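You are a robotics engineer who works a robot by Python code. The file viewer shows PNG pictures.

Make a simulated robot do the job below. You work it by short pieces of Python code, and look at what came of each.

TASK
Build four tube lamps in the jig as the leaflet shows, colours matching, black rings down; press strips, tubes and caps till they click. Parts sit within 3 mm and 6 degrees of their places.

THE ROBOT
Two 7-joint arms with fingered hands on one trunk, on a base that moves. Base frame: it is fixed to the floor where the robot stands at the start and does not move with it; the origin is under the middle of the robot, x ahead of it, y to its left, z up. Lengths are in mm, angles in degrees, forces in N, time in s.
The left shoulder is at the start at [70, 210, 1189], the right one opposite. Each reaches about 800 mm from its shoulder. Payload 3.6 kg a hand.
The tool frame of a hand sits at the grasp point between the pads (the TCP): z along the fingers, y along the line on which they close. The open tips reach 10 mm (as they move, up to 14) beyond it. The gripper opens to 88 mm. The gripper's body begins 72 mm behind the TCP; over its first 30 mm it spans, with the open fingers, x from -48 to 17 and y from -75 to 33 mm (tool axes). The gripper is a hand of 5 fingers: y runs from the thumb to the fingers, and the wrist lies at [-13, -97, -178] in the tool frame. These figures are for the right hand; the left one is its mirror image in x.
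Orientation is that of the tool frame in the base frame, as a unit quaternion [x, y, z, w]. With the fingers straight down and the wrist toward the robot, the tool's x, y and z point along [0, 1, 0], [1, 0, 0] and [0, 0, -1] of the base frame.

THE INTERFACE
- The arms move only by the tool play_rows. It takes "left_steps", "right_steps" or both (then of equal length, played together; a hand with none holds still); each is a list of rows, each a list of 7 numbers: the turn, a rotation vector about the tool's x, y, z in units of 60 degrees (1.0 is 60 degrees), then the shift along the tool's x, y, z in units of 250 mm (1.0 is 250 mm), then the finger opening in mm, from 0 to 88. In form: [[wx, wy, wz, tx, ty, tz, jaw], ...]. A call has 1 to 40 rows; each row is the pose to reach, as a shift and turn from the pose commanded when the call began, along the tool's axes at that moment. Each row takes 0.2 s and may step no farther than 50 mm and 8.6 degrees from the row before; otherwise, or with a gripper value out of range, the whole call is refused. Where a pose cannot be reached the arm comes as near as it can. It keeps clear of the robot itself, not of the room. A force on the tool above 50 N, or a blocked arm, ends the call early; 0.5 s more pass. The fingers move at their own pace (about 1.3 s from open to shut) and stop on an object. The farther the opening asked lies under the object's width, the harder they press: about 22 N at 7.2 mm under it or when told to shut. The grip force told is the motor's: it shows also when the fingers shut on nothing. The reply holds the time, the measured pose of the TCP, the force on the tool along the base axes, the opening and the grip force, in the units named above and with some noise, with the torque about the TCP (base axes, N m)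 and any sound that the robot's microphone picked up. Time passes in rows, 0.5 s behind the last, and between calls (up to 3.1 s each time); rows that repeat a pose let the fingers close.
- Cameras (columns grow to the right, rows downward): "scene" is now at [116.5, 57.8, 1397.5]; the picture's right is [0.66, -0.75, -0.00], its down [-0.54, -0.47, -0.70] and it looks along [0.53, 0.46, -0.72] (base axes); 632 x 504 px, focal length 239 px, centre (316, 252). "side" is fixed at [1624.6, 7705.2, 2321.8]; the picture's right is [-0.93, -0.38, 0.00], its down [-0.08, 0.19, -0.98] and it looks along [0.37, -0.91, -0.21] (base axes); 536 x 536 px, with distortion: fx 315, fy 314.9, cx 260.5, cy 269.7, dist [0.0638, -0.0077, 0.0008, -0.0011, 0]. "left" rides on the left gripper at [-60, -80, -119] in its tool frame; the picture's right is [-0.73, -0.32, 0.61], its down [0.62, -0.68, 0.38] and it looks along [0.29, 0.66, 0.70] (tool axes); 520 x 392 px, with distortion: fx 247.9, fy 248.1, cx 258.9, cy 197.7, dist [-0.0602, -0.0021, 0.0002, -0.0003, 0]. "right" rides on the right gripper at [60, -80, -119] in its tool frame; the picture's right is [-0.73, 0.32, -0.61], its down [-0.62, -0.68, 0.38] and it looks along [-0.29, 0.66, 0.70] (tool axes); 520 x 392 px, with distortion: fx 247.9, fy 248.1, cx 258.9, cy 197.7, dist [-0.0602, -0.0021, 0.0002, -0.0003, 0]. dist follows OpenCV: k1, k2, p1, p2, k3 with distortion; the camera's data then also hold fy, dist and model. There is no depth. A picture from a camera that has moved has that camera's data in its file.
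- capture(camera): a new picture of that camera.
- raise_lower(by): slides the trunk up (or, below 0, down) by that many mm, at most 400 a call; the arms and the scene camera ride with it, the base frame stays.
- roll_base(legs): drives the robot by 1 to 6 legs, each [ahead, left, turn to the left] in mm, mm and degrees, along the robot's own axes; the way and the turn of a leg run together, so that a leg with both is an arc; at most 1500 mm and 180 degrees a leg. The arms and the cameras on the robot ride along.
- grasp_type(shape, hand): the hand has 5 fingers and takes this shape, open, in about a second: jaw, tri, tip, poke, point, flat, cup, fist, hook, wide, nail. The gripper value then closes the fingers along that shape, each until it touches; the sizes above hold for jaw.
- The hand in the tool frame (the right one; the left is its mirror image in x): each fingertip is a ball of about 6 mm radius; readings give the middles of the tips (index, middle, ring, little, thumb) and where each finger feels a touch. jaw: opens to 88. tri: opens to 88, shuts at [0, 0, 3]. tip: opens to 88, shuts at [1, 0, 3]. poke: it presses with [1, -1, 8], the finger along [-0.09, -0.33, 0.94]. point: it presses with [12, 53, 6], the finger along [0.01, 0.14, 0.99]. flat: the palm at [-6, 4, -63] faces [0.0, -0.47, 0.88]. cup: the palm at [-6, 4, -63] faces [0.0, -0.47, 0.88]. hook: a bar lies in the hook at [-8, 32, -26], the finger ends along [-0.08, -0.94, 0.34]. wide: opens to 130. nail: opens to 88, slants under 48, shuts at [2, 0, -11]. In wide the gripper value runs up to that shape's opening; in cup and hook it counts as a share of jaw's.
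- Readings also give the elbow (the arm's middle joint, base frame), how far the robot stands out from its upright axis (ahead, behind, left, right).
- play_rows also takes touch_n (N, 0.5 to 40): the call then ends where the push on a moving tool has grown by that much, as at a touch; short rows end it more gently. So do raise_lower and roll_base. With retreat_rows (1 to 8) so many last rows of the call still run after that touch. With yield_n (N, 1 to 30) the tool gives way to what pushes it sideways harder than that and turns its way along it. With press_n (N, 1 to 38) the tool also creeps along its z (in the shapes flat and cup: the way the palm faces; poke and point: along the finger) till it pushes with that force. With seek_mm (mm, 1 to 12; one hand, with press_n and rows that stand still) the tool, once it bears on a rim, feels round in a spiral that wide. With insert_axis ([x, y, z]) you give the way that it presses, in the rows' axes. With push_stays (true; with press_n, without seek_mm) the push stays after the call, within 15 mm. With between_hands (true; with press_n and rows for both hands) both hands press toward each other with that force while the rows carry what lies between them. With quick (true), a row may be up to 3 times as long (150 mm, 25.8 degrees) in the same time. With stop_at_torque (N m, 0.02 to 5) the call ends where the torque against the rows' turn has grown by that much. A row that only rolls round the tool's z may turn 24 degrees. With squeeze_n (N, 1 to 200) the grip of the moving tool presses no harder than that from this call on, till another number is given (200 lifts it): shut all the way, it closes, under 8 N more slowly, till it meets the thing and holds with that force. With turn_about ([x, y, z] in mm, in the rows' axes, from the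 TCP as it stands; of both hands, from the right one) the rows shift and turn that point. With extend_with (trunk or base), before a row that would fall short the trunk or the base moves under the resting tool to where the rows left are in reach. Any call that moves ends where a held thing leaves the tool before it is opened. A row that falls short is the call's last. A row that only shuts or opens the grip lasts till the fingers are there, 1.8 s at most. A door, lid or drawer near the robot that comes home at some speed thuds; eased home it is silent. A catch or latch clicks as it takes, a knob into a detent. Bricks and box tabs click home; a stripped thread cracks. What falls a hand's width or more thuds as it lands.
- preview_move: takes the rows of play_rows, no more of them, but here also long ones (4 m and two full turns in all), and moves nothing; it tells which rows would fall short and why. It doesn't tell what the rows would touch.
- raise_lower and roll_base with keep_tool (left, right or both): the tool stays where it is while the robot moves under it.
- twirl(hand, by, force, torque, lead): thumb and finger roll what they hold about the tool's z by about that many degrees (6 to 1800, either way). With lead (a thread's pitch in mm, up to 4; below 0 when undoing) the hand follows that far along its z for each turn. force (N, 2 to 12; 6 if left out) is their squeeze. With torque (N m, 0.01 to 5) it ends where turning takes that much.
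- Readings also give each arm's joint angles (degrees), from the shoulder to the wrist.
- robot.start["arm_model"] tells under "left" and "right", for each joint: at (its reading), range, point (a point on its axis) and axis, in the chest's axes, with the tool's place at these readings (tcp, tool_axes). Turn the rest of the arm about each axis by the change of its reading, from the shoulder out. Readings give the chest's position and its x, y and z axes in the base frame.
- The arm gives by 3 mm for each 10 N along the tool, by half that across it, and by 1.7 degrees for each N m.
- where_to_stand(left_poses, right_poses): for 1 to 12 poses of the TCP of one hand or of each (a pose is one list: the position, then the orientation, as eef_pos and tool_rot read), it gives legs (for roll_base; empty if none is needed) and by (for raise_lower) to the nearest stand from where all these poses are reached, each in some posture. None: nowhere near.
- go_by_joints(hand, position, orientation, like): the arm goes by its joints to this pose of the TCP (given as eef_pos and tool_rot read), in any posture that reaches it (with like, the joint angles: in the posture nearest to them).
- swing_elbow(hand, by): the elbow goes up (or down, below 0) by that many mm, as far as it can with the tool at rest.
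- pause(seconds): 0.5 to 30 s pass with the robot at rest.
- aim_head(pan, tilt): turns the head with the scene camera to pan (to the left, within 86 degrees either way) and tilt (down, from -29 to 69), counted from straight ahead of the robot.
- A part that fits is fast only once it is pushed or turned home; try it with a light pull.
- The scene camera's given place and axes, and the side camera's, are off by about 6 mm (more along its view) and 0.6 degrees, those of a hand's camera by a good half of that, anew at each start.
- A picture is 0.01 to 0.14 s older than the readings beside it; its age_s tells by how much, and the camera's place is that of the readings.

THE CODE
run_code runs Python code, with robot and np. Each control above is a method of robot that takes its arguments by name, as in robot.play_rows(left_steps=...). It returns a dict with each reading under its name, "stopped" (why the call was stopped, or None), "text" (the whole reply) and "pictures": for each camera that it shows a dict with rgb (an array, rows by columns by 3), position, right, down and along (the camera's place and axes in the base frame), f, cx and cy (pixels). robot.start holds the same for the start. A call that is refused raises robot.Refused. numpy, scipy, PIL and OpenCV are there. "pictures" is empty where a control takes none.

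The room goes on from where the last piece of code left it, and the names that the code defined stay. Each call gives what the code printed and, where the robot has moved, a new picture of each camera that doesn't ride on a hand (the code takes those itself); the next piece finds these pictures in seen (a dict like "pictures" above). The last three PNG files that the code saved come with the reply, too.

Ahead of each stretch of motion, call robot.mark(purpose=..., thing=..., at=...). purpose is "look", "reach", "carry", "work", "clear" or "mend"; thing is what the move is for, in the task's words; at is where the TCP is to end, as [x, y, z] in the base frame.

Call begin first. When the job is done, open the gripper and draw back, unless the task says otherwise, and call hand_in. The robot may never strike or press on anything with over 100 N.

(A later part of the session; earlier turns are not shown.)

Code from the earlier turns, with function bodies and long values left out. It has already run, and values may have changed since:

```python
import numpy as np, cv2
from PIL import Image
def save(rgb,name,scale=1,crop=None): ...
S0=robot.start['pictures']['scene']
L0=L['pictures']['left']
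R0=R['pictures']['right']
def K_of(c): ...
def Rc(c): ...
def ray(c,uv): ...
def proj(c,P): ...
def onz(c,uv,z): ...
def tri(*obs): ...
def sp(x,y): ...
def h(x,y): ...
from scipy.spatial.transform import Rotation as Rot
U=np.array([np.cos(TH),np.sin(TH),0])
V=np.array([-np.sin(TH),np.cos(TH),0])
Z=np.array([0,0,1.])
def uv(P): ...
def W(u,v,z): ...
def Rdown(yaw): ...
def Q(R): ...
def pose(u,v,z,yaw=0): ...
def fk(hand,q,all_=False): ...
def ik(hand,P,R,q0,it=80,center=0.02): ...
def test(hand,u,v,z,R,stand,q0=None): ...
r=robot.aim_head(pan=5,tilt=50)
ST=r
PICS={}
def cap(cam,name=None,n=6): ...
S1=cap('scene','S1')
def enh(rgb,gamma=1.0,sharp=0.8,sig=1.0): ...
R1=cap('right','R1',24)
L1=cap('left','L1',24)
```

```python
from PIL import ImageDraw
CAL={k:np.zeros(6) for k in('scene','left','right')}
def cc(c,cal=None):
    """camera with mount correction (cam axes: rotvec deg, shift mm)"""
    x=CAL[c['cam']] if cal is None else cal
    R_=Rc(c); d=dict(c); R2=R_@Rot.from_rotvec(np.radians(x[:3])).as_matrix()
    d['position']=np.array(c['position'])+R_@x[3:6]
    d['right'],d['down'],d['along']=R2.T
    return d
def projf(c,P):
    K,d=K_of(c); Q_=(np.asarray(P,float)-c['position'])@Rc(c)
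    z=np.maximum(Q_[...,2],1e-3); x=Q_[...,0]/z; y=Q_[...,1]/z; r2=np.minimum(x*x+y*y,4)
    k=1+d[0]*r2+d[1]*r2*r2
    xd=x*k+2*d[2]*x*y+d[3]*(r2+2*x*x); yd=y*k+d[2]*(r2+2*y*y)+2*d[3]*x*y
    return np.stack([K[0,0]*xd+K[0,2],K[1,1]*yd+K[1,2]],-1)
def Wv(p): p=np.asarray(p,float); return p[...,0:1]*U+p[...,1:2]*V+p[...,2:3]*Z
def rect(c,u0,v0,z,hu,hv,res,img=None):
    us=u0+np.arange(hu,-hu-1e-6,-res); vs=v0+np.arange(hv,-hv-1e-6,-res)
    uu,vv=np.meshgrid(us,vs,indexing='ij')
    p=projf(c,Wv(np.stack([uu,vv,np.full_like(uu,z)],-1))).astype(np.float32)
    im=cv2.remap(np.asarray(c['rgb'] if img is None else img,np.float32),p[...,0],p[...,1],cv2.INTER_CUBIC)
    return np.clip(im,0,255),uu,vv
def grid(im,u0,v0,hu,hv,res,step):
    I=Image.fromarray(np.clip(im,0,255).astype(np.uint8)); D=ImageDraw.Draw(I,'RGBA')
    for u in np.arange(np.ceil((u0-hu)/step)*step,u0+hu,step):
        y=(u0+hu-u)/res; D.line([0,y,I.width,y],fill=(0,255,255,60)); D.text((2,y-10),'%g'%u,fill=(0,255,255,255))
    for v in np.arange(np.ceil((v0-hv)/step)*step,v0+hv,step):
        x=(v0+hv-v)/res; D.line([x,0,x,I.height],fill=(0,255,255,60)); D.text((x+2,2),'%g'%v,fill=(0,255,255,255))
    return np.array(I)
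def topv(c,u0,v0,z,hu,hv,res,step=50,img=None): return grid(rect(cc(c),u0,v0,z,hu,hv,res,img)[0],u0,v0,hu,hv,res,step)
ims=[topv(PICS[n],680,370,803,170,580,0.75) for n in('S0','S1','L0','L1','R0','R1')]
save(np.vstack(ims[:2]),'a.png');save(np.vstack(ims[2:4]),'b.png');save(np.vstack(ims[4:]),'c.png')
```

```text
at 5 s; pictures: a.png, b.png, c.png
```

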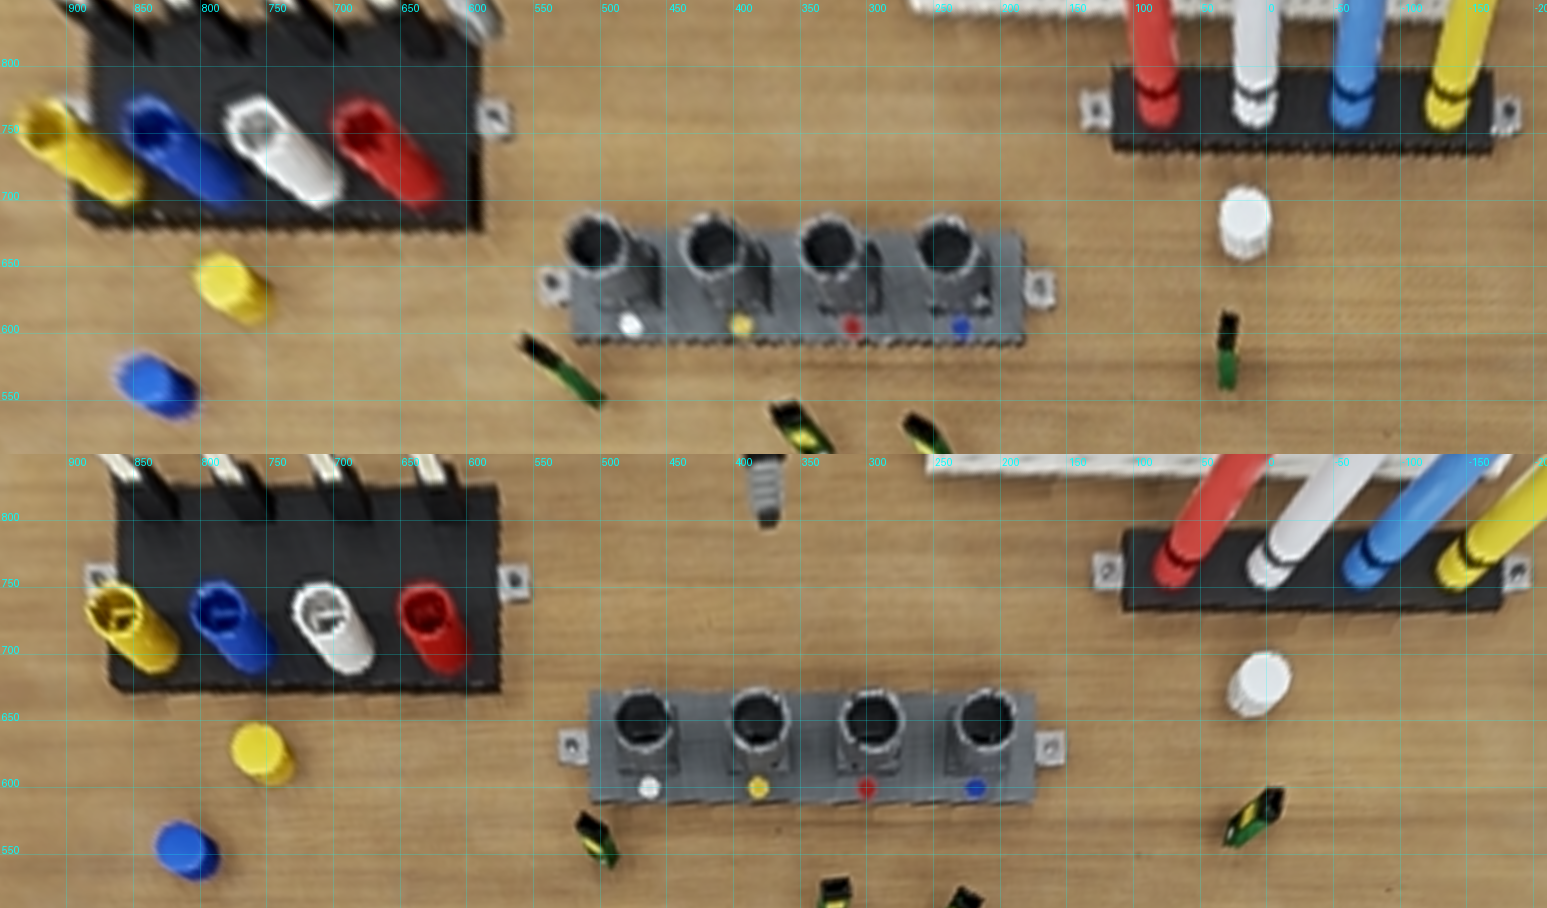

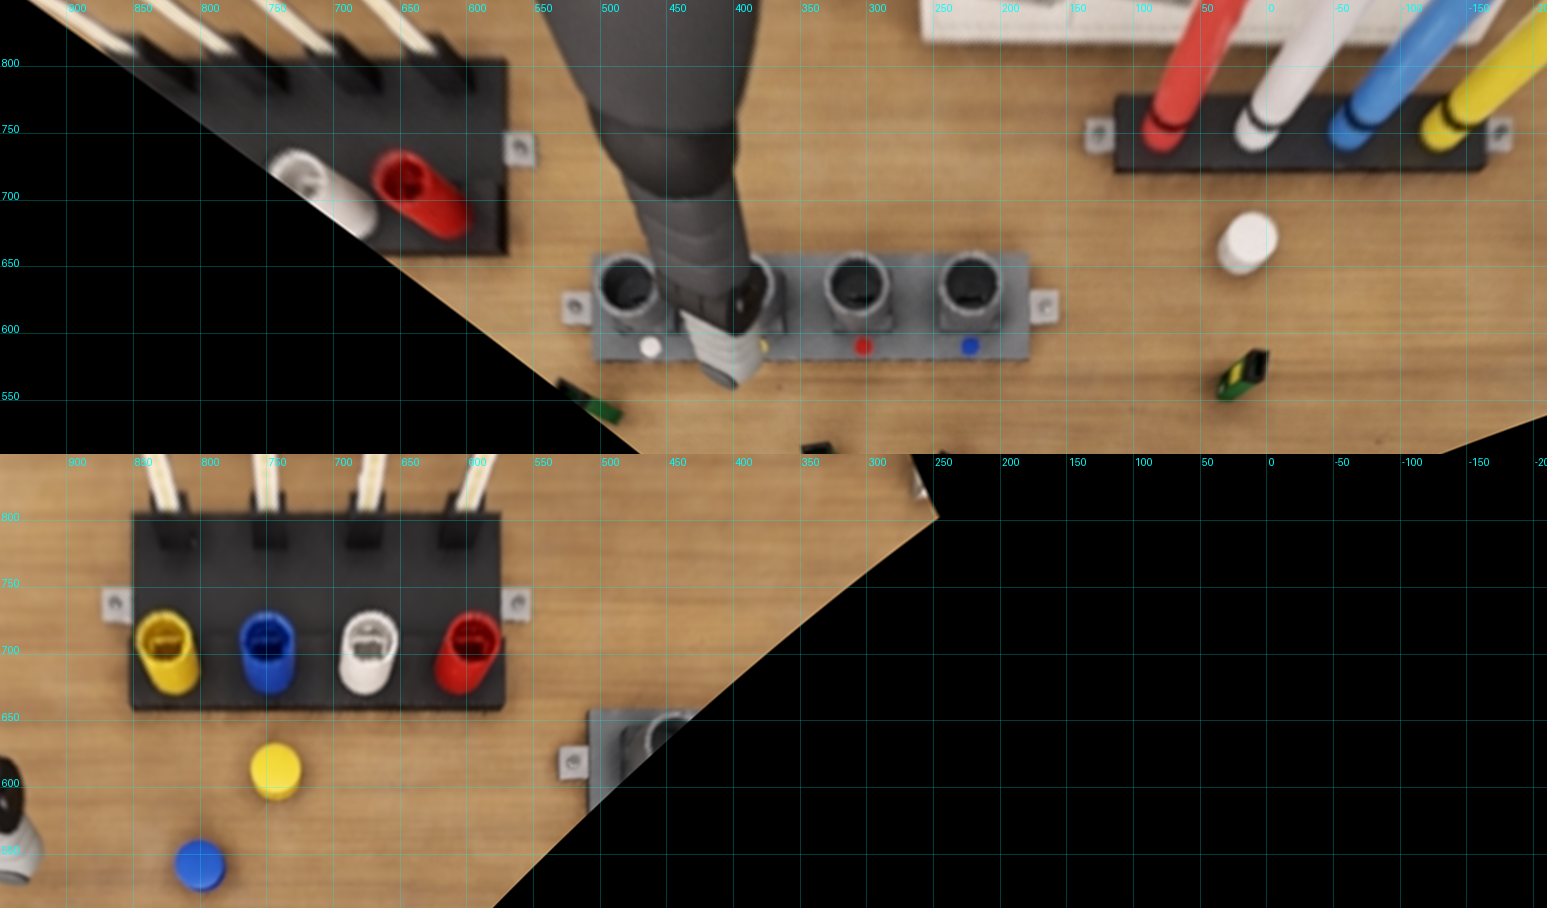

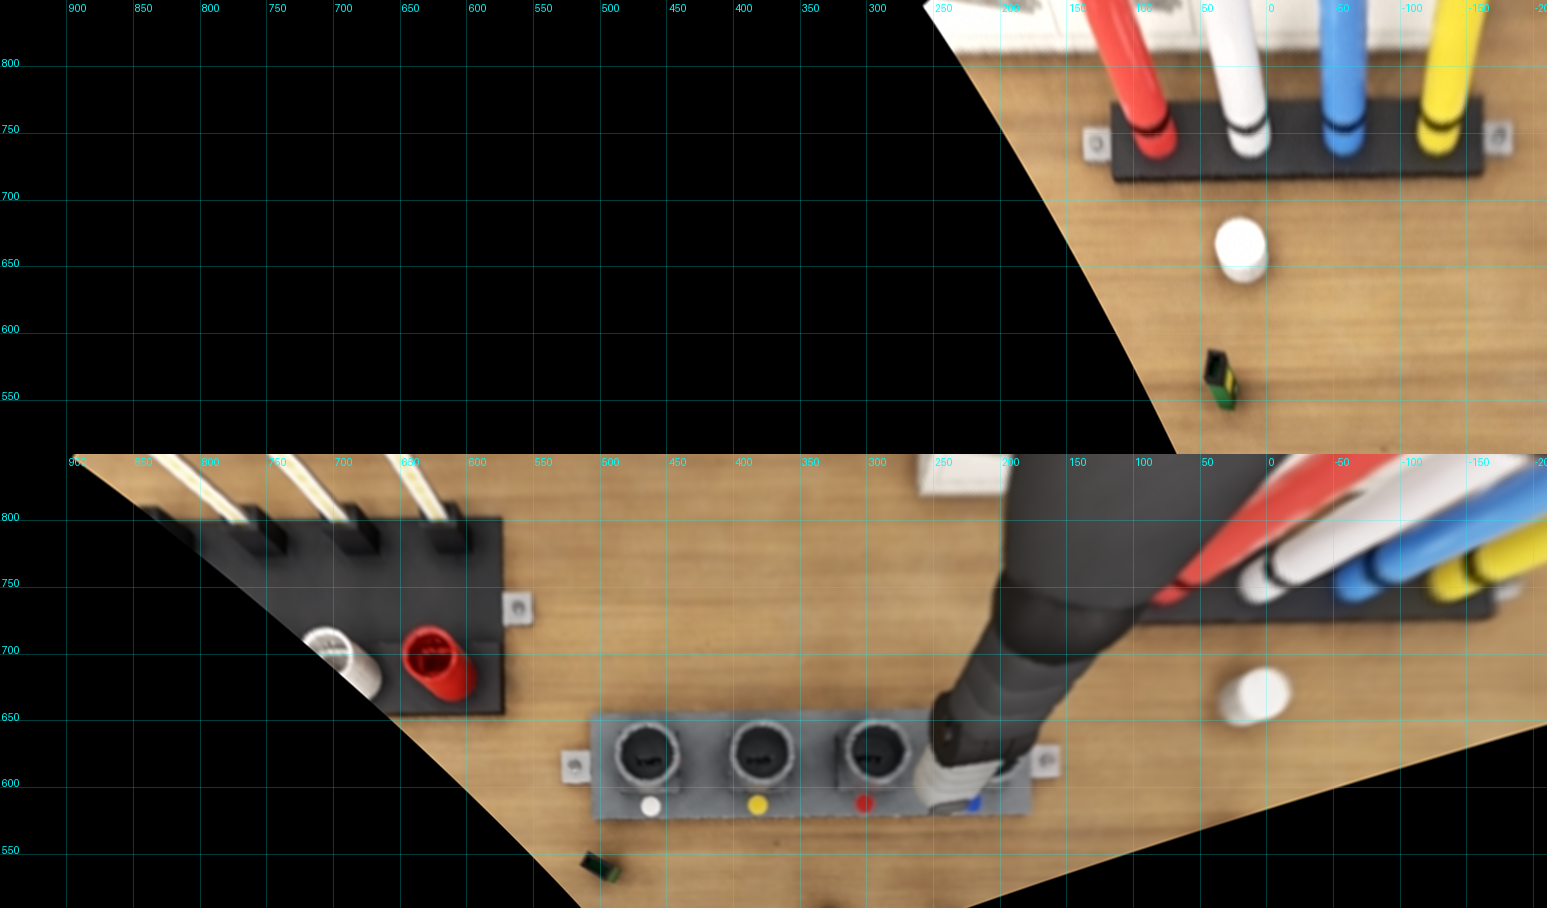

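```python
from scipy.optimize import least_squares
from scipy import ndimage as ndi
LM=dict(dW=[588,462,805],dY=[588,382,805],dR=[588,302,805],dB=[588,222,805],jL=[618,519,802],jR=[618,166,802],
        cL=[735,862,802],cR=[735,561,802],tL=[747,126,802],tR=[747,-175,802])
LM={k:np.array(v,float) for k,v in LM.items()}
def meas(c0,name,guess=None,R_=20,show=None):
    c=cc(c0); p=LM[name] if guess is None else np.array(guess,float)
    res=0.25
    for it in range(3):
        im,uu,vv=rect(c,p[0],p[1],p[2],R_,R_,res)
        r,g,b=im[...,0],im[...,1],im[...,2]
        if name=='dW': f=im.min(-1)
        elif name=='dY': f=(r+g)/2-b
        elif name=='dR': f=r-(g+b)/2
        elif name=='dB': f=b-(g+r)/2
        else: f=b
        rr=np.hypot(uu-p[0],vv-p[1])
        if name[0]=='d':
            if it==0:
                fs=ndi.gaussian_filter(f,3/res); fs[rr>R_-4]=-1e9; i=np.unravel_index(fs.argmax(),f.shape); p=np.array([uu[i],vv[i],p[2]]); continue
            hi=np.median(f[rr<3]); lo=np.median(f[(rr>8.5)&(rr<10)])
            w=np.clip(((f-lo)/(hi-lo)-0.35)/0.3,0,1)*(rr<9)
            p=np.array([(w*uu).sum()/w.sum(),(w*vv).sum()/w.sum(),p[2]])
        else:
            f=(b-0.45*r) if False else b
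            if it==0:
                fs=ndi.uniform_filter(f,int(20/res)); fs[rr>R_-6]=-1e9; i=np.unravel_index(fs.argmax(),f.shape); p=np.array([uu[i],vv[i],p[2]]); continue
            du,dv=uu-p[0],vv-p[1]
            def edge(prof,xs,sgn):
                gp=-sgn*np.gradient(ndi.gaussian_filter1d(prof,2),xs); m=(sgn*xs>7.5)&(sgn*xs<16)
                w=np.clip(gp-0.4*gp[m].max(),0,None)*m; return (w*xs).sum()/w.sum()
            pu=f[:,np.abs(dv[0])<7].mean(1); pv=f[np.abs(du[:,0])<8].mean(0)
            a,b_=edge(pu,du[:,0],1),edge(pu,du[:,0],-1); e,g_=edge(pv,dv[0],1),edge(pv,dv[0],-1)
            p=p+[(a+b_)/2,(e+g_)/2,0]
    if show is not None:
        im=rect(c,p[0],p[1],p[2],R_,R_,res)[0].copy(); n=im.shape[0]//2; im[n,:]=[0,255,0]; im[:,n]=[0,255,0]; show.append(im)
    return projf(c,Wv(p)),p
OBS={}
vis=dict(S0='dW dY dR dB jL jR cR tL tR',S1='dW dY dR dB jL jR cR tL tR',L0='dW dR dB jL jR cR tL tR',L1='jL cL cR',R0='tL tR',R1='dW dY dR jL jR cR')
off=dict(S0=[16,10,0],S1=[11,0,0])
sh=[]
for n,l in vis.items():
    for k in l.split():
        px,p=meas(PICS[n],k,LM[k]+off.get(n,[0,0,0]),show=sh); OBS[(n,k)]=px; print(n,k,p)
def sheet(ims,nc=10):
    ims=list(ims)
    while len(ims)%nc: ims.append(np.zeros_like(ims[0]))
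    return np.vstack([np.hstack(ims[i:i+nc]) for i in range(0,len(ims),nc)])
save(sheet(sh,9),'a.png')
```

```text
S0 dW [604.58 475.66 805.  ]
S0 dY [604.11 393.04 805.  ]
S0 dR [603.14 309.73 805.  ]
S0 dB [603.13 228.45 805.  ]
S0 jL [637.98 535.97 802.  ]
S0 jR [634.66 171.19 802.  ]
S0 cR [763.26 581.64 802.  ]
S0 tL [769.25 128.11 802.  ]
S0 tR [ 758.45 -179.55  802.  ]
S1 dW [598.82 462.97 805.  ]
S1 dY [598.93 381.5  805.  ]
S1 dR [598.26 300.39 805.  ]
S1 dB [598.49 219.1  805.  ]
S1 jL [631.5 520.4 802. ]
S1 jR [630.21 162.   802.  ]
S1 cR [755.5  565.51 802.  ]
S1 tL [762.87 118.31 802.  ]
S1 tR [ 762.13 -188.31  802.  ]
L0 dW [588.99 461.37 805.  ]
L0 dR [589.48 302.4  805.  ]
L0 dB [589.68 222.75 805.  ]
L0 jL [619.94 518.7  802.  ]
L0 jR [620.97 166.91 802.  ]
L0 cR [739.48 561.56 802.  ]
L0 tL [749.72 125.12 802.  ]
L0 tR [ 750.46 -175.46  802.  ]
L1 jL [619.47 519.6  802.  ]
L1 cL [737.86 862.9  802.  ]
L1 cR [738.56 563.02 802.  ]
R0 tL [743.08 127.95 802.  ]
R0 tR [ 748.   -173.49  802.  ]
R1 dW [585.35 462.05 805.  ]
R1 dY [586.71 382.27 805.  ]
R1 dR [587.68 302.52 805.  ]
R1 jL [615.98 518.72 802.  ]
R1 jR [620.28 165.61 802.  ]
R1 cR [735.2 562.7 802. ]
at 5 s; pictures: a.png
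```

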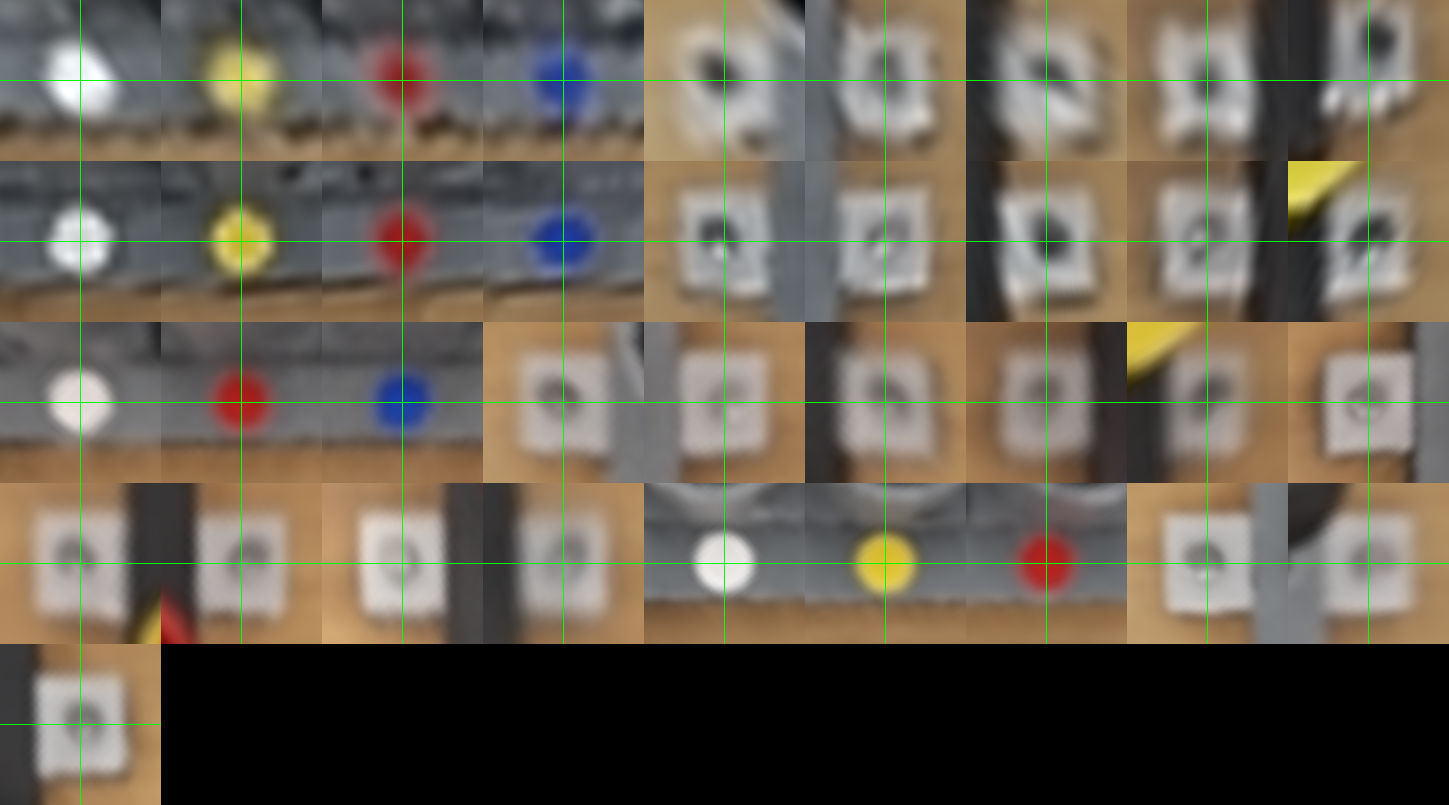

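```python
del OBS[('S0','tR')]
EXTRA=[]  # extra residual functions
def BA(verbose=True):
    global CAL,PD
    names=sorted({n for n,k in OBS}); lk=[k for k in LM if any(k==b for a,b in OBS)]
    x0=np.r_[CAL['scene'],CAL['left'],CAL['right'],np.concatenate([LM[k] for k in lk]),np.zeros(6*len(names))]
    def unpack(x):
        cal=dict(scene=x[:6],left=x[6:12],right=x[12:18]); lm={k:x[18+3*i:21+3*i] for i,k in enumerate(lk)}
        o=18+3*len(lk); pd={n:x[o+6*i:o+6*i+6] for i,n in enumerate(names)}
        return cal,lm,pd
    def f(x,det=False):
        cal,lm,pd=unpack(x); r=[]; D={}
        cams={n:cc(PICS[n],cal[PICS[n]['cam']]+pd[n]) for n in names}
        for (n,k),px in OBS.items():
            e=projf(cams[n],Wv(lm[k]))-px; D[(n,k)]=e
            r+=list(e/((0.15 if k[0]=='d' else 0.3)*(1.5 if n[0]=='S' else 1)))
        r+=list(cal['scene']/[.5,.5,.5,5,5,8])+list(cal['left']/[.3,.3,.3,2.5,2.5,3.5])+list(cal['right']/[.3,.3,.3,2.5,2.5,3.5])
        for n in names: r+=list(pd[n]/[.05,.05,.05,.3,.3,.3])
        d=[lm[k] for k in('dW','dY','dR','dB')]
        r+=list((d[0]-2*d[1]+d[2])/.05)+list((d[1]-2*d[2]+d[3])/.05)+[(d[0][2]-d[3][2])/.05]
        for k in('jR','cL','cR','tL','tR'): r.append((lm[k][2]-lm['jL'][2])/.1)
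        r.append((d[0][2]-lm['jL'][2]-2)/2)
        for fn in EXTRA: r+=list(fn(cal,lm,cams))
        return D if det else np.array(r)
    s=least_squares(f,x0,loss='soft_l1',f_scale=2,x_scale='jac')
    cal,lm,pd=unpack(s.x); CAL.update({k:v.copy() for k,v in cal.items()}); LM.update({k:v.copy() for k,v in lm.items()}); PD=pd
    sd=np.sqrt(np.diag(np.linalg.inv(s.jac.T@s.jac))); sc,sl,_=unpack(sd)
    if verbose:
        print('cost',s.cost,len(s.fun))
        for k in cal: print(k,cal[k],sc[k])
        for k in lm: print(k,lm[k],sl[k])
        D=f(s.x,True)
        for n in names: print(n,pd[n],' '.join('%s(%.1f,%.1f)'%(k,*e) for (m,k),e in D.items() if m==n))
BA()
```

```text
cost 7.03793879420818 139
scene [-0.75  0.2  -0.26 -3.51  2.62  7.67] [0.26 0.15 0.12 2.3  3.26 2.53]
left [ 0.06  0.04 -0.05  0.19  0.38 -2.48] [0.16 0.18 0.09 1.92 1.75 2.22]
right [-0.15  0.15  0.52  0.95  0.1   0.88] [0.19 0.2  0.12 1.95 1.83 2.28]
dW [587.55 461.76 804.42] [1.99 1.7  2.35]
dY [587.86 381.91 804.42] [1.99 1.69 2.35]
dR [588.17 302.05 804.42] [2.   1.7  2.35]
dB [588.47 222.2  804.42] [2.03 1.73 2.35]
jL [618.13 517.98 802.98] [2.08 1.76 2.4 ]
jR [619.01 166.24 802.98] [2.15 1.85 2.4 ]
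cL [736.67 861.73 802.98] [2.55 2.1  2.4 ]
cR [737.75 561.1  802.98] [2.31 1.9  2.4 ]
tL [747.74 124.52 802.99] [2.53 2.02 2.4 ]
tR [ 749.06 -177.2   802.98] [2.74 2.39 2.4 ]
L0 [-0.01  0.01  0.    0.02  0.04 -0.02] dW(0.0,0.1) dR(0.0,-0.0) dB(-0.1,0.0) jL(0.0,-0.2) jR(0.0,0.0) cR(-0.1,-0.1) tL(0.0,0.1) tR(0.0,-0.1)
L1 [ 0.01 -0.   -0.   -0.02 -0.03  0.01] jL(-0.0,0.1) cL(0.0,0.0) cR(0.0,-0.1)
R0 [ 0.01  0.01  0.01  0.04 -0.05  0.02] tL(0.1,-0.1) tR(-0.0,-0.0)
R1 [-0.01 -0.01 -0.   -0.02  0.05 -0.02] dW(0.1,-0.1) dY(-0.1,0.1) dR(0.0,0.0) jL(-0.0,0.1) jR(-0.1,-0.0) cR(-0.1,0.0)
S0 [ 0.    0.02 -0.    0.04 -0.01  0.03] dW(0.1,0.1) dY(0.1,0.0) dR(-0.1,-0.1) dB(0.1,0.0) jL(0.2,0.1) jR(0.0,-0.2) cR(0.1,0.0) tL(-0.2,0.1)
S1 [-0.01 -0.02  0.   -0.05  0.02 -0.02] dW(-0.0,0.0) dY(-0.0,0.1) dR(0.0,-0.1) dB(-0.0,0.0) jL(-0.2,0.0) jR(0.1,-0.0) cR(-0.0,0.0) tL(0.0,0.0) tR(-0.0,0.0)
at 5 s; pictures: none, as the robot has not moved
```

```python
def circ(u,v,z,r,n=48,a0=0,a1=360):
    a=np.radians(np.linspace(a0,a1,n)); return np.c_[u+r*np.cos(a),v+r*np.sin(a),np.full(n,z)]
def overlay(c0,curves,scale=6,crop=None,gamma=1,sharp=0.6,pad=12,cols=None):
    c=cc(c0); ps=[projf(c,Wv(np.array(k,float))) for k in curves]
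    if crop is None:
        a=np.vstack(ps); crop=(max(0,int(a[:,0].min()-pad)),max(0,int(a[:,1].min()-pad)),min(c['rgb'].shape[1],int(a[:,0].max()+pad)),min(c['rgb'].shape[0],int(a[:,1].max()+pad)))
    im=Image.fromarray(enh(c['rgb'],gamma,sharp).astype(np.uint8)).crop(crop); im=im.resize((int(im.width*scale),int(im.height*scale)),Image.BICUBIC)
    D=ImageDraw.Draw(im,'RGBA')
    for i,p in enumerate(ps):
        q=(p-np.array(crop[:2])+.5)*scale-.5; D.line([tuple(t) for t in q],fill=(0,255,0,200) if cols is None else cols[i],width=1)
    return np.array(im)
def hcat(ims):
    H=max(i.shape[0] for i in ims); return np.hstack([np.pad(i,((0,H-i.shape[0]),(0,4),(0,0))) for i in ims])
def vcat(ims):
    H=max(i.shape[1] for i in ims); return np.vstack([np.pad(i,((0,4),(0,H-i.shape[1]),(0,0))) for i in ims])
rows=[]
for z in(835,840,845):
    rows.append(hcat([topv(PICS[n],687,610,z,30,30,0.16,10) for n in('L0','L1','R1','S1')]))
save(vcat(rows),'a.png')
rows=[]
for z in(825,830,835):
    rows.append(hcat([topv(PICS[n],618,462,z,35,35,0.18,10) for n in('L0','R1','S1','S0')]))
save(vcat(rows),'b.png')
```

```text
at 5 s; pictures: a.png, b.png
```

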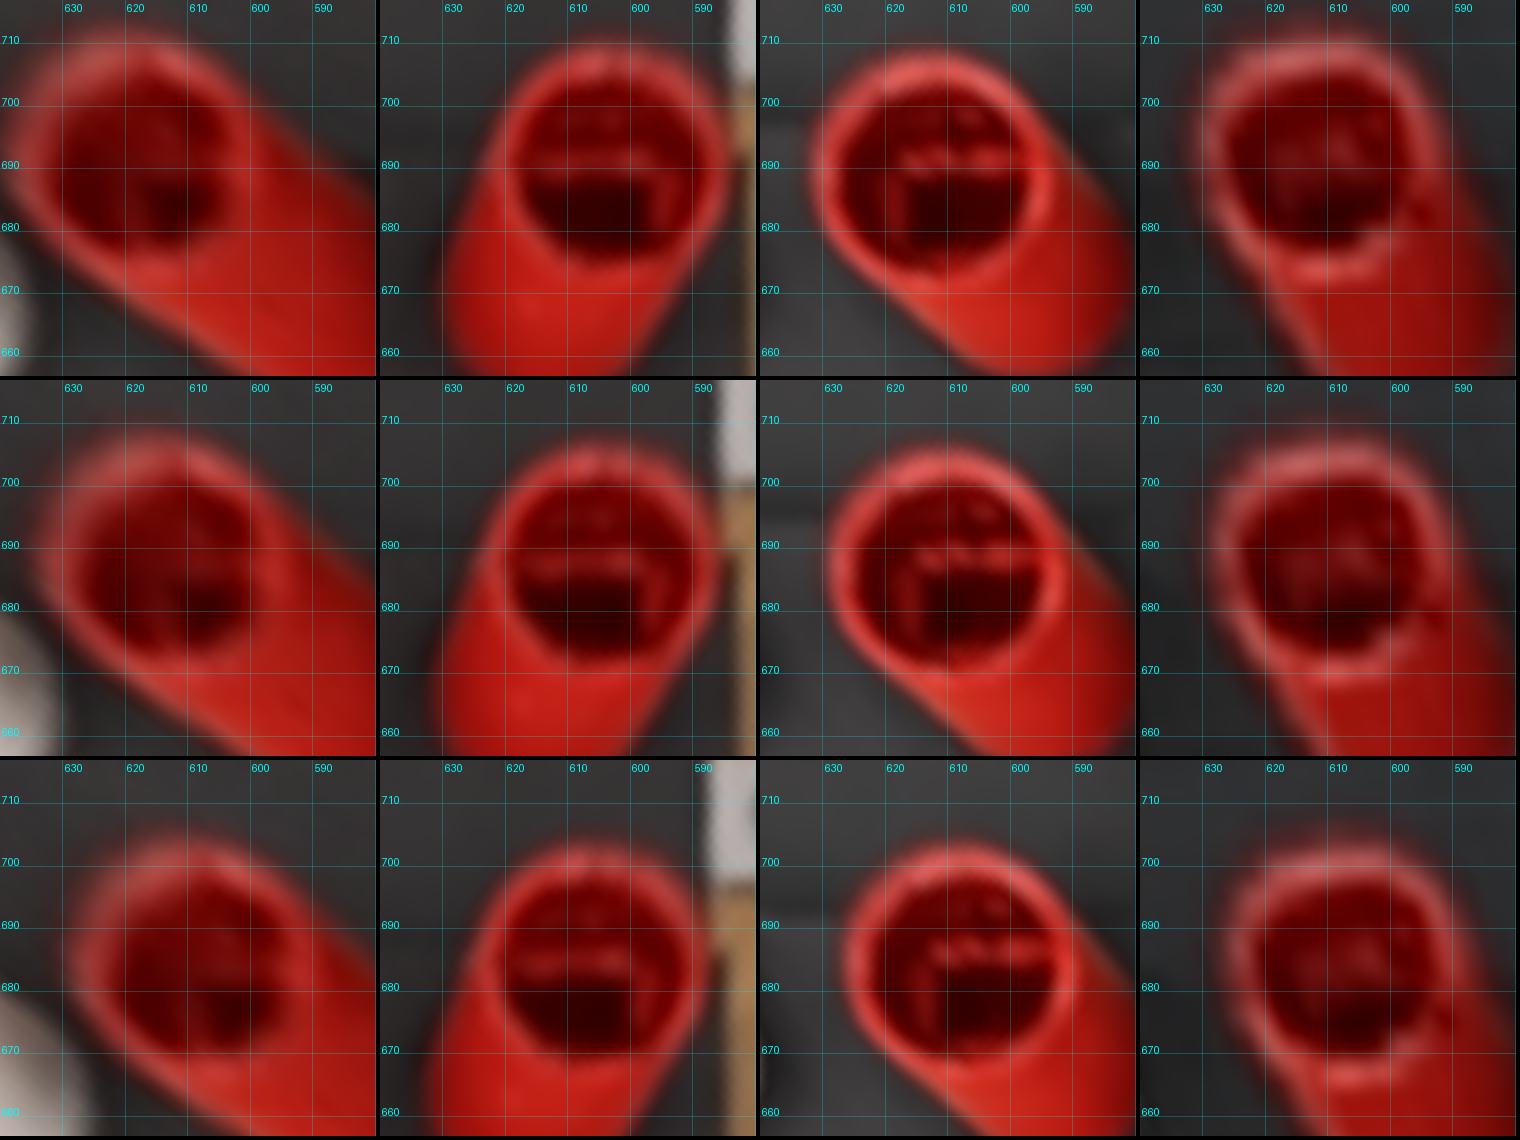

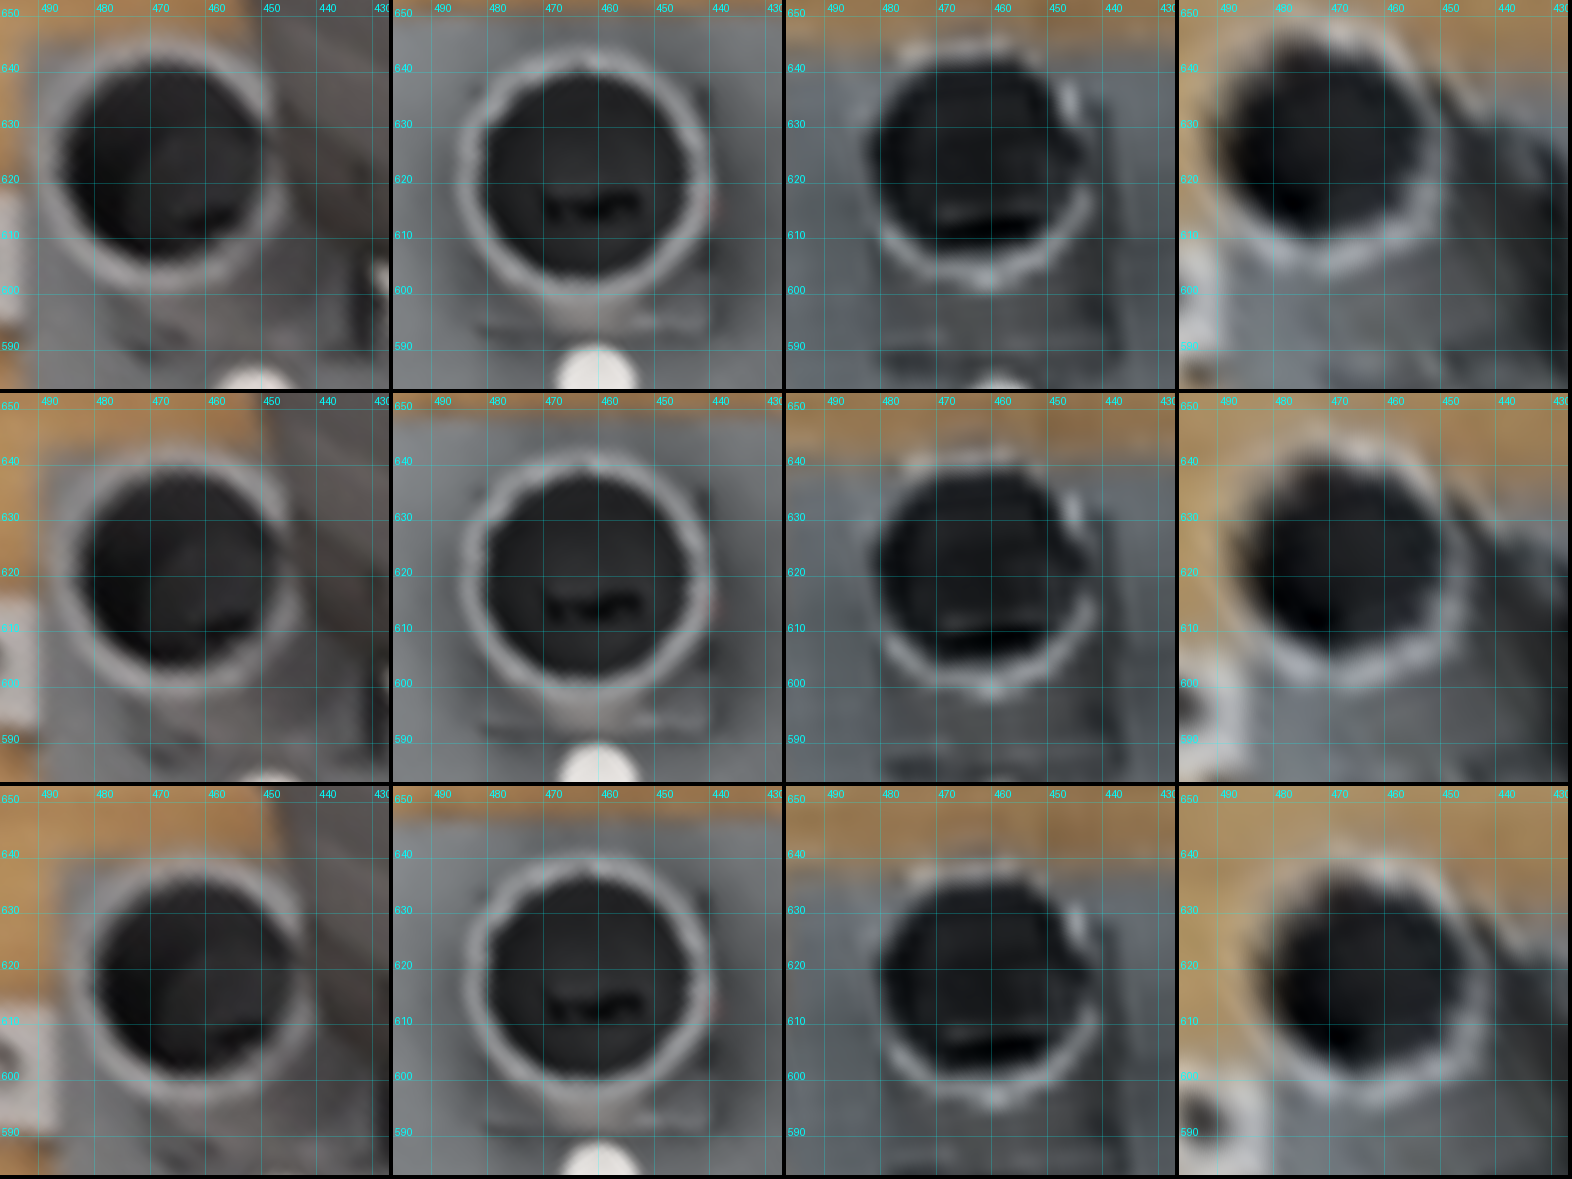

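```python
RB=np.array([U,V,Z]).T
def upd(r):
    global ST
    ST=r; return r
def cur(hd): return np.array(ST[hd+'_eef_pos'],float),Rot.from_quat(ST[hd+'_tool_rot']).as_matrix()
def curuv(hd): return uv(cur(hd)[0])
def yawof(R): y=RB.T@R[:,1]; return np.degrees(np.arctan2(y[1],y[0]))
def brief(r=None,hands=('left','right')):
    r=r or ST
    print('t',r['time'],'stopped:',r['stopped'])
    for hd in hands:
        R_=Rot.from_quat(r[hd+'_tool_rot']).as_matrix()
        print(hd,uv(r[hd+'_eef_pos']),'yaw %.2f'%yawof(R_),'z',(RB.T@R_[:,2]).round(4).tolist(),'F',uv(r[hd+'_wrist_force']),'T',uv(r[hd+'_wrist_torque']),'open',r[hd+'_opening'],'grip',r[hd+'_grip_force'],'q',np.round(r[hd+'_joint angles']))
    std=('time','left_','right_','trunk travel','robot x','stands out','chest ','head pan')
    for l in r['text'].split('\n'):
        if not l.startswith(std) or 'touch' in l or 'mean' in l: print('  >',l)
def gen(p0,R0,j0,wps,vmax=42,wmax=7.5,blend=35,acc=16):
    """wps: list of (uvz, R or None, jaw or None). Returns list of (p,R,jaw) world."""
    P=[np.array(p0)];Rs=[R0];J=[j0]
    for p,R_,j in wps:
        P.append(Wv(np.array(p,float)));Rs.append(Rs[-1] if R_ is None else R_);J.append(J[-1] if j is None else j)
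    X=np.array([np.r_[P[i],Rot.from_matrix(R0.T@Rs[i]).as_rotvec(degrees=True),J[i]] for i in range(len(P))])
    pts=[X[0]]
    for i in range(1,len(X)-1):
        a,b=X[i-1]-X[i],X[i+1]-X[i]; la,lb=np.linalg.norm(a[:3])+1e-6,np.linalg.norm(b[:3])+1e-6
        bl=blend[i-1] if np.ndim(blend) else blend
        A=X[i]+a*min(bl/la,0.5);B=X[i]+b*min(bl/lb,0.5)
        for t in np.linspace(0,1,12): pts.append((1-t)**2*A+2*t*(1-t)*X[i]+t*t*B)
    pts.append(X[-1]); pts=np.array(pts); d=np.diff(pts,axis=0)
    ds=np.maximum(np.linalg.norm(d[:,:3],axis=1),np.linalg.norm(d[:,3:6],axis=1)*vmax/wmax)+1e-6
    s=np.r_[0,np.cumsum(ds)]; Ltot=s[-1]
    n=1
    while True:
        k=np.arange(n); st=np.minimum(vmax,np.minimum((k+1)*acc,(n-k)*acc*0.8))
        if st.sum()>=Ltot: break
        n+=1
    ss=np.cumsum(st)*Ltot/st.sum()
    return np.array([np.interp(ss,s,pts[:,j]) for j in range(7)]).T
JAW=dict(left=88,right=88); CMD={}
def rows_for(hd,wps,**k):
    p0,R0=cur(hd)
    if hd in CMD and np.linalg.norm(CMD[hd][0]-p0)<2.5 and Rot.from_matrix(CMD[hd][1].T@R0).magnitude()<0.015: R0=CMD[hd][1]
    X=gen(p0,R0,JAW[hd],wps,**k)
    rows=np.c_[X[:,3:6]/60,(X[:,:3]-p0)@R0/250,X[:,6]]
    return rows,(X[-1,:3],R0@Rot.from_rotvec(X[-1,3:6],degrees=True).as_matrix())
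def move(left=None,right=None,preview=False,hold=0,gk={},delay={},**kw):
    rr={};ends={}
    for hd,w in(('left',left),('right',right)):
        if w is not None:
            rr[hd],ends[hd]=rows_for(hd,w,**gk)
            if delay.get(hd): rr[hd]=np.vstack([[[0]*6+[JAW[hd]]]*delay[hd],rr[hd]])
    n=max(len(v) for v in rr.values())+hold
    args={hd+'_steps':np.vstack([v]+[v[-1:]]*(n-len(v))).tolist() for hd,v in rr.items()}
    if preview:
        r=robot.preview_move(**args); print(n,'rows;',r['text']); return r
    r=upd(robot.play_rows(**args,**kw))
    for hd in rr:
        JAW[hd]=float(rr[hd][-1,6])
        if r['stopped'] or 'press_n' in kw or 'yield_n' in kw: CMD.pop(hd,None)
        else: CMD[hd]=ends[hd]
    brief(r,list(rr)); return r
# drivers
ims=[]
for (u,v),vs in(((540,497),('R1','S1','L0','S0')),((503,328),('R1','S1','L0','S0')),((495,243),('S1','L0','S0','S0')),((562,33),('R0','S1','L0','S0'))):
    ims.append(hcat([topv(PICS[n],u,v,835,25,25,0.17,10,img=enh(PICS[n]['rgb'],0.6,0.5)) for n in vs]))
save(vcat(ims),'a.png')
move(left=[((684.5,677,890),Rdown(0),60)],right=[((562,33,950),Rdown(95),40)],preview=True)
```

```text
15 rows; every row is in reach
left fingertips at the last pose, as now bent (base frame): [[460.0, 879.0, 889.0], [457.0, 893.0, 888.0], [452.0, 906.0, 891.0], [445.0, 918.0, 907.0], [366.0, 850.0, 890.0]]
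right fingertips at the last pose, as now bent (base frame): [[490.0, 262.0, 949.0], [502.0, 269.0, 948.0], [515.0, 275.0, 951.0], [527.0, 279.0, 967.0], [536.0, 175.0, 950.0]]
at 5 s; pictures: scene, side, a.png
```

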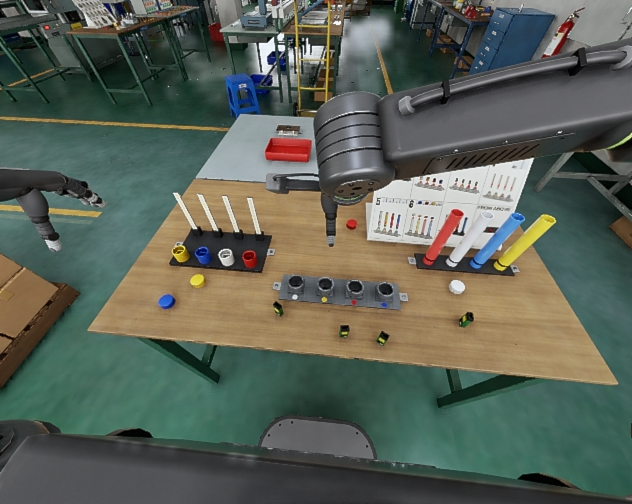

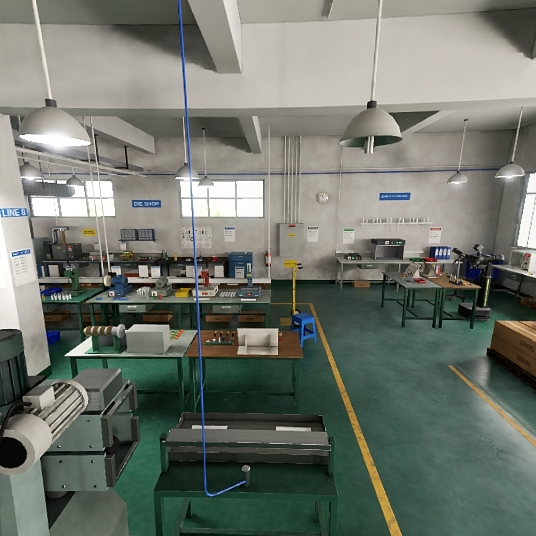

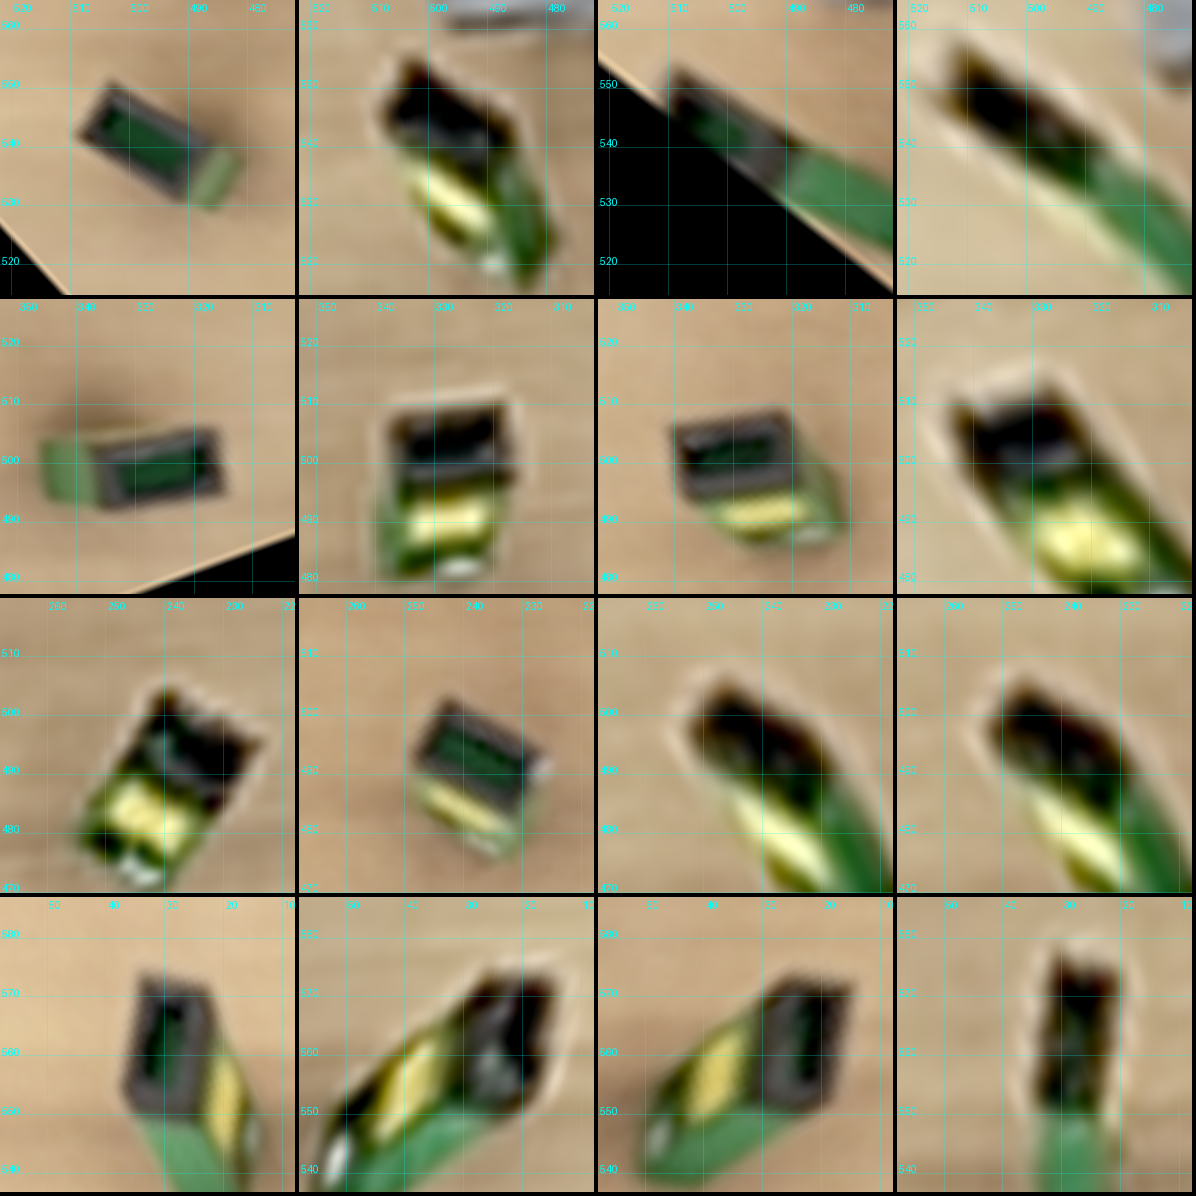

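```python
robot.mark(purpose="reach",thing="white base cup",at=W(684.5,677,885).tolist())
r=upd(robot.grasp_type(shape='tri',hand='left')); print(r['left_fingertips'],r['left_opening'])
move(left=[((675,685,940),Rdown(0),60),((684.5,677,885),Rdown(0),56)],right=[((560,27,950),Rdown(82),40)])
print(ST['left_fingertips'],ST['right_fingertips'])
L2=cap('left','L2',12);R2=cap('right','R2',12)
save(enh(L2['rgb']),'a.png',2.6);save(enh(R2['rgb']),'b.png',2.6)
```

```text
[[-6.9, 49.0, 2.0], [6.9, 50.4, 3.6], [22.2, -6.3, -42.3], [31.0, -6.9, -46.3], [0.4, -49.5, 0.7]] 86.3
t 9.4 stopped: None
left [683.14 674.98 886.9 ] yaw 0.37 z [-0.0039, 0.0021, -1.0] F [-0.14 -0.38 -0.8 ] T [ 0.   -0.02 -0.02] open 56.7 grip 0.0 q [ 32.  57. -38. 106.  42. -65.  37.]
right [556.47  25.09 949.9 ] yaw 81.81 z [0.0005, 0.0019, -1.0] F [-0.15  0.48  0.7 ] T [-0.   -0.01 -0.03] open 39.9 grip 0.1 q [ 108.   84. -121.  105.  125.  -62.  -74.]
  > left joints allow a turn about the tool's z of: [100.0, -30.0]
  > right joints allow a turn about the tool's z of: [120.0, -50.0]
[[-6.3, 34.0, 3.0], [6.8, 34.7, 3.1], [20.9, -5.8, -47.4], [30.6, -7.2, -51.7], [0.0, -35.7, 3.0]] [[5.1, 26.5, 3.1], [-8.5, 26.1, 2.9], [-23.3, 27.3, -0.3], [-35.7, 28.0, -10.4], [-0.4, -26.9, 2.8]]
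at 9 s; pictures: scene, side, a.png, b.png
```

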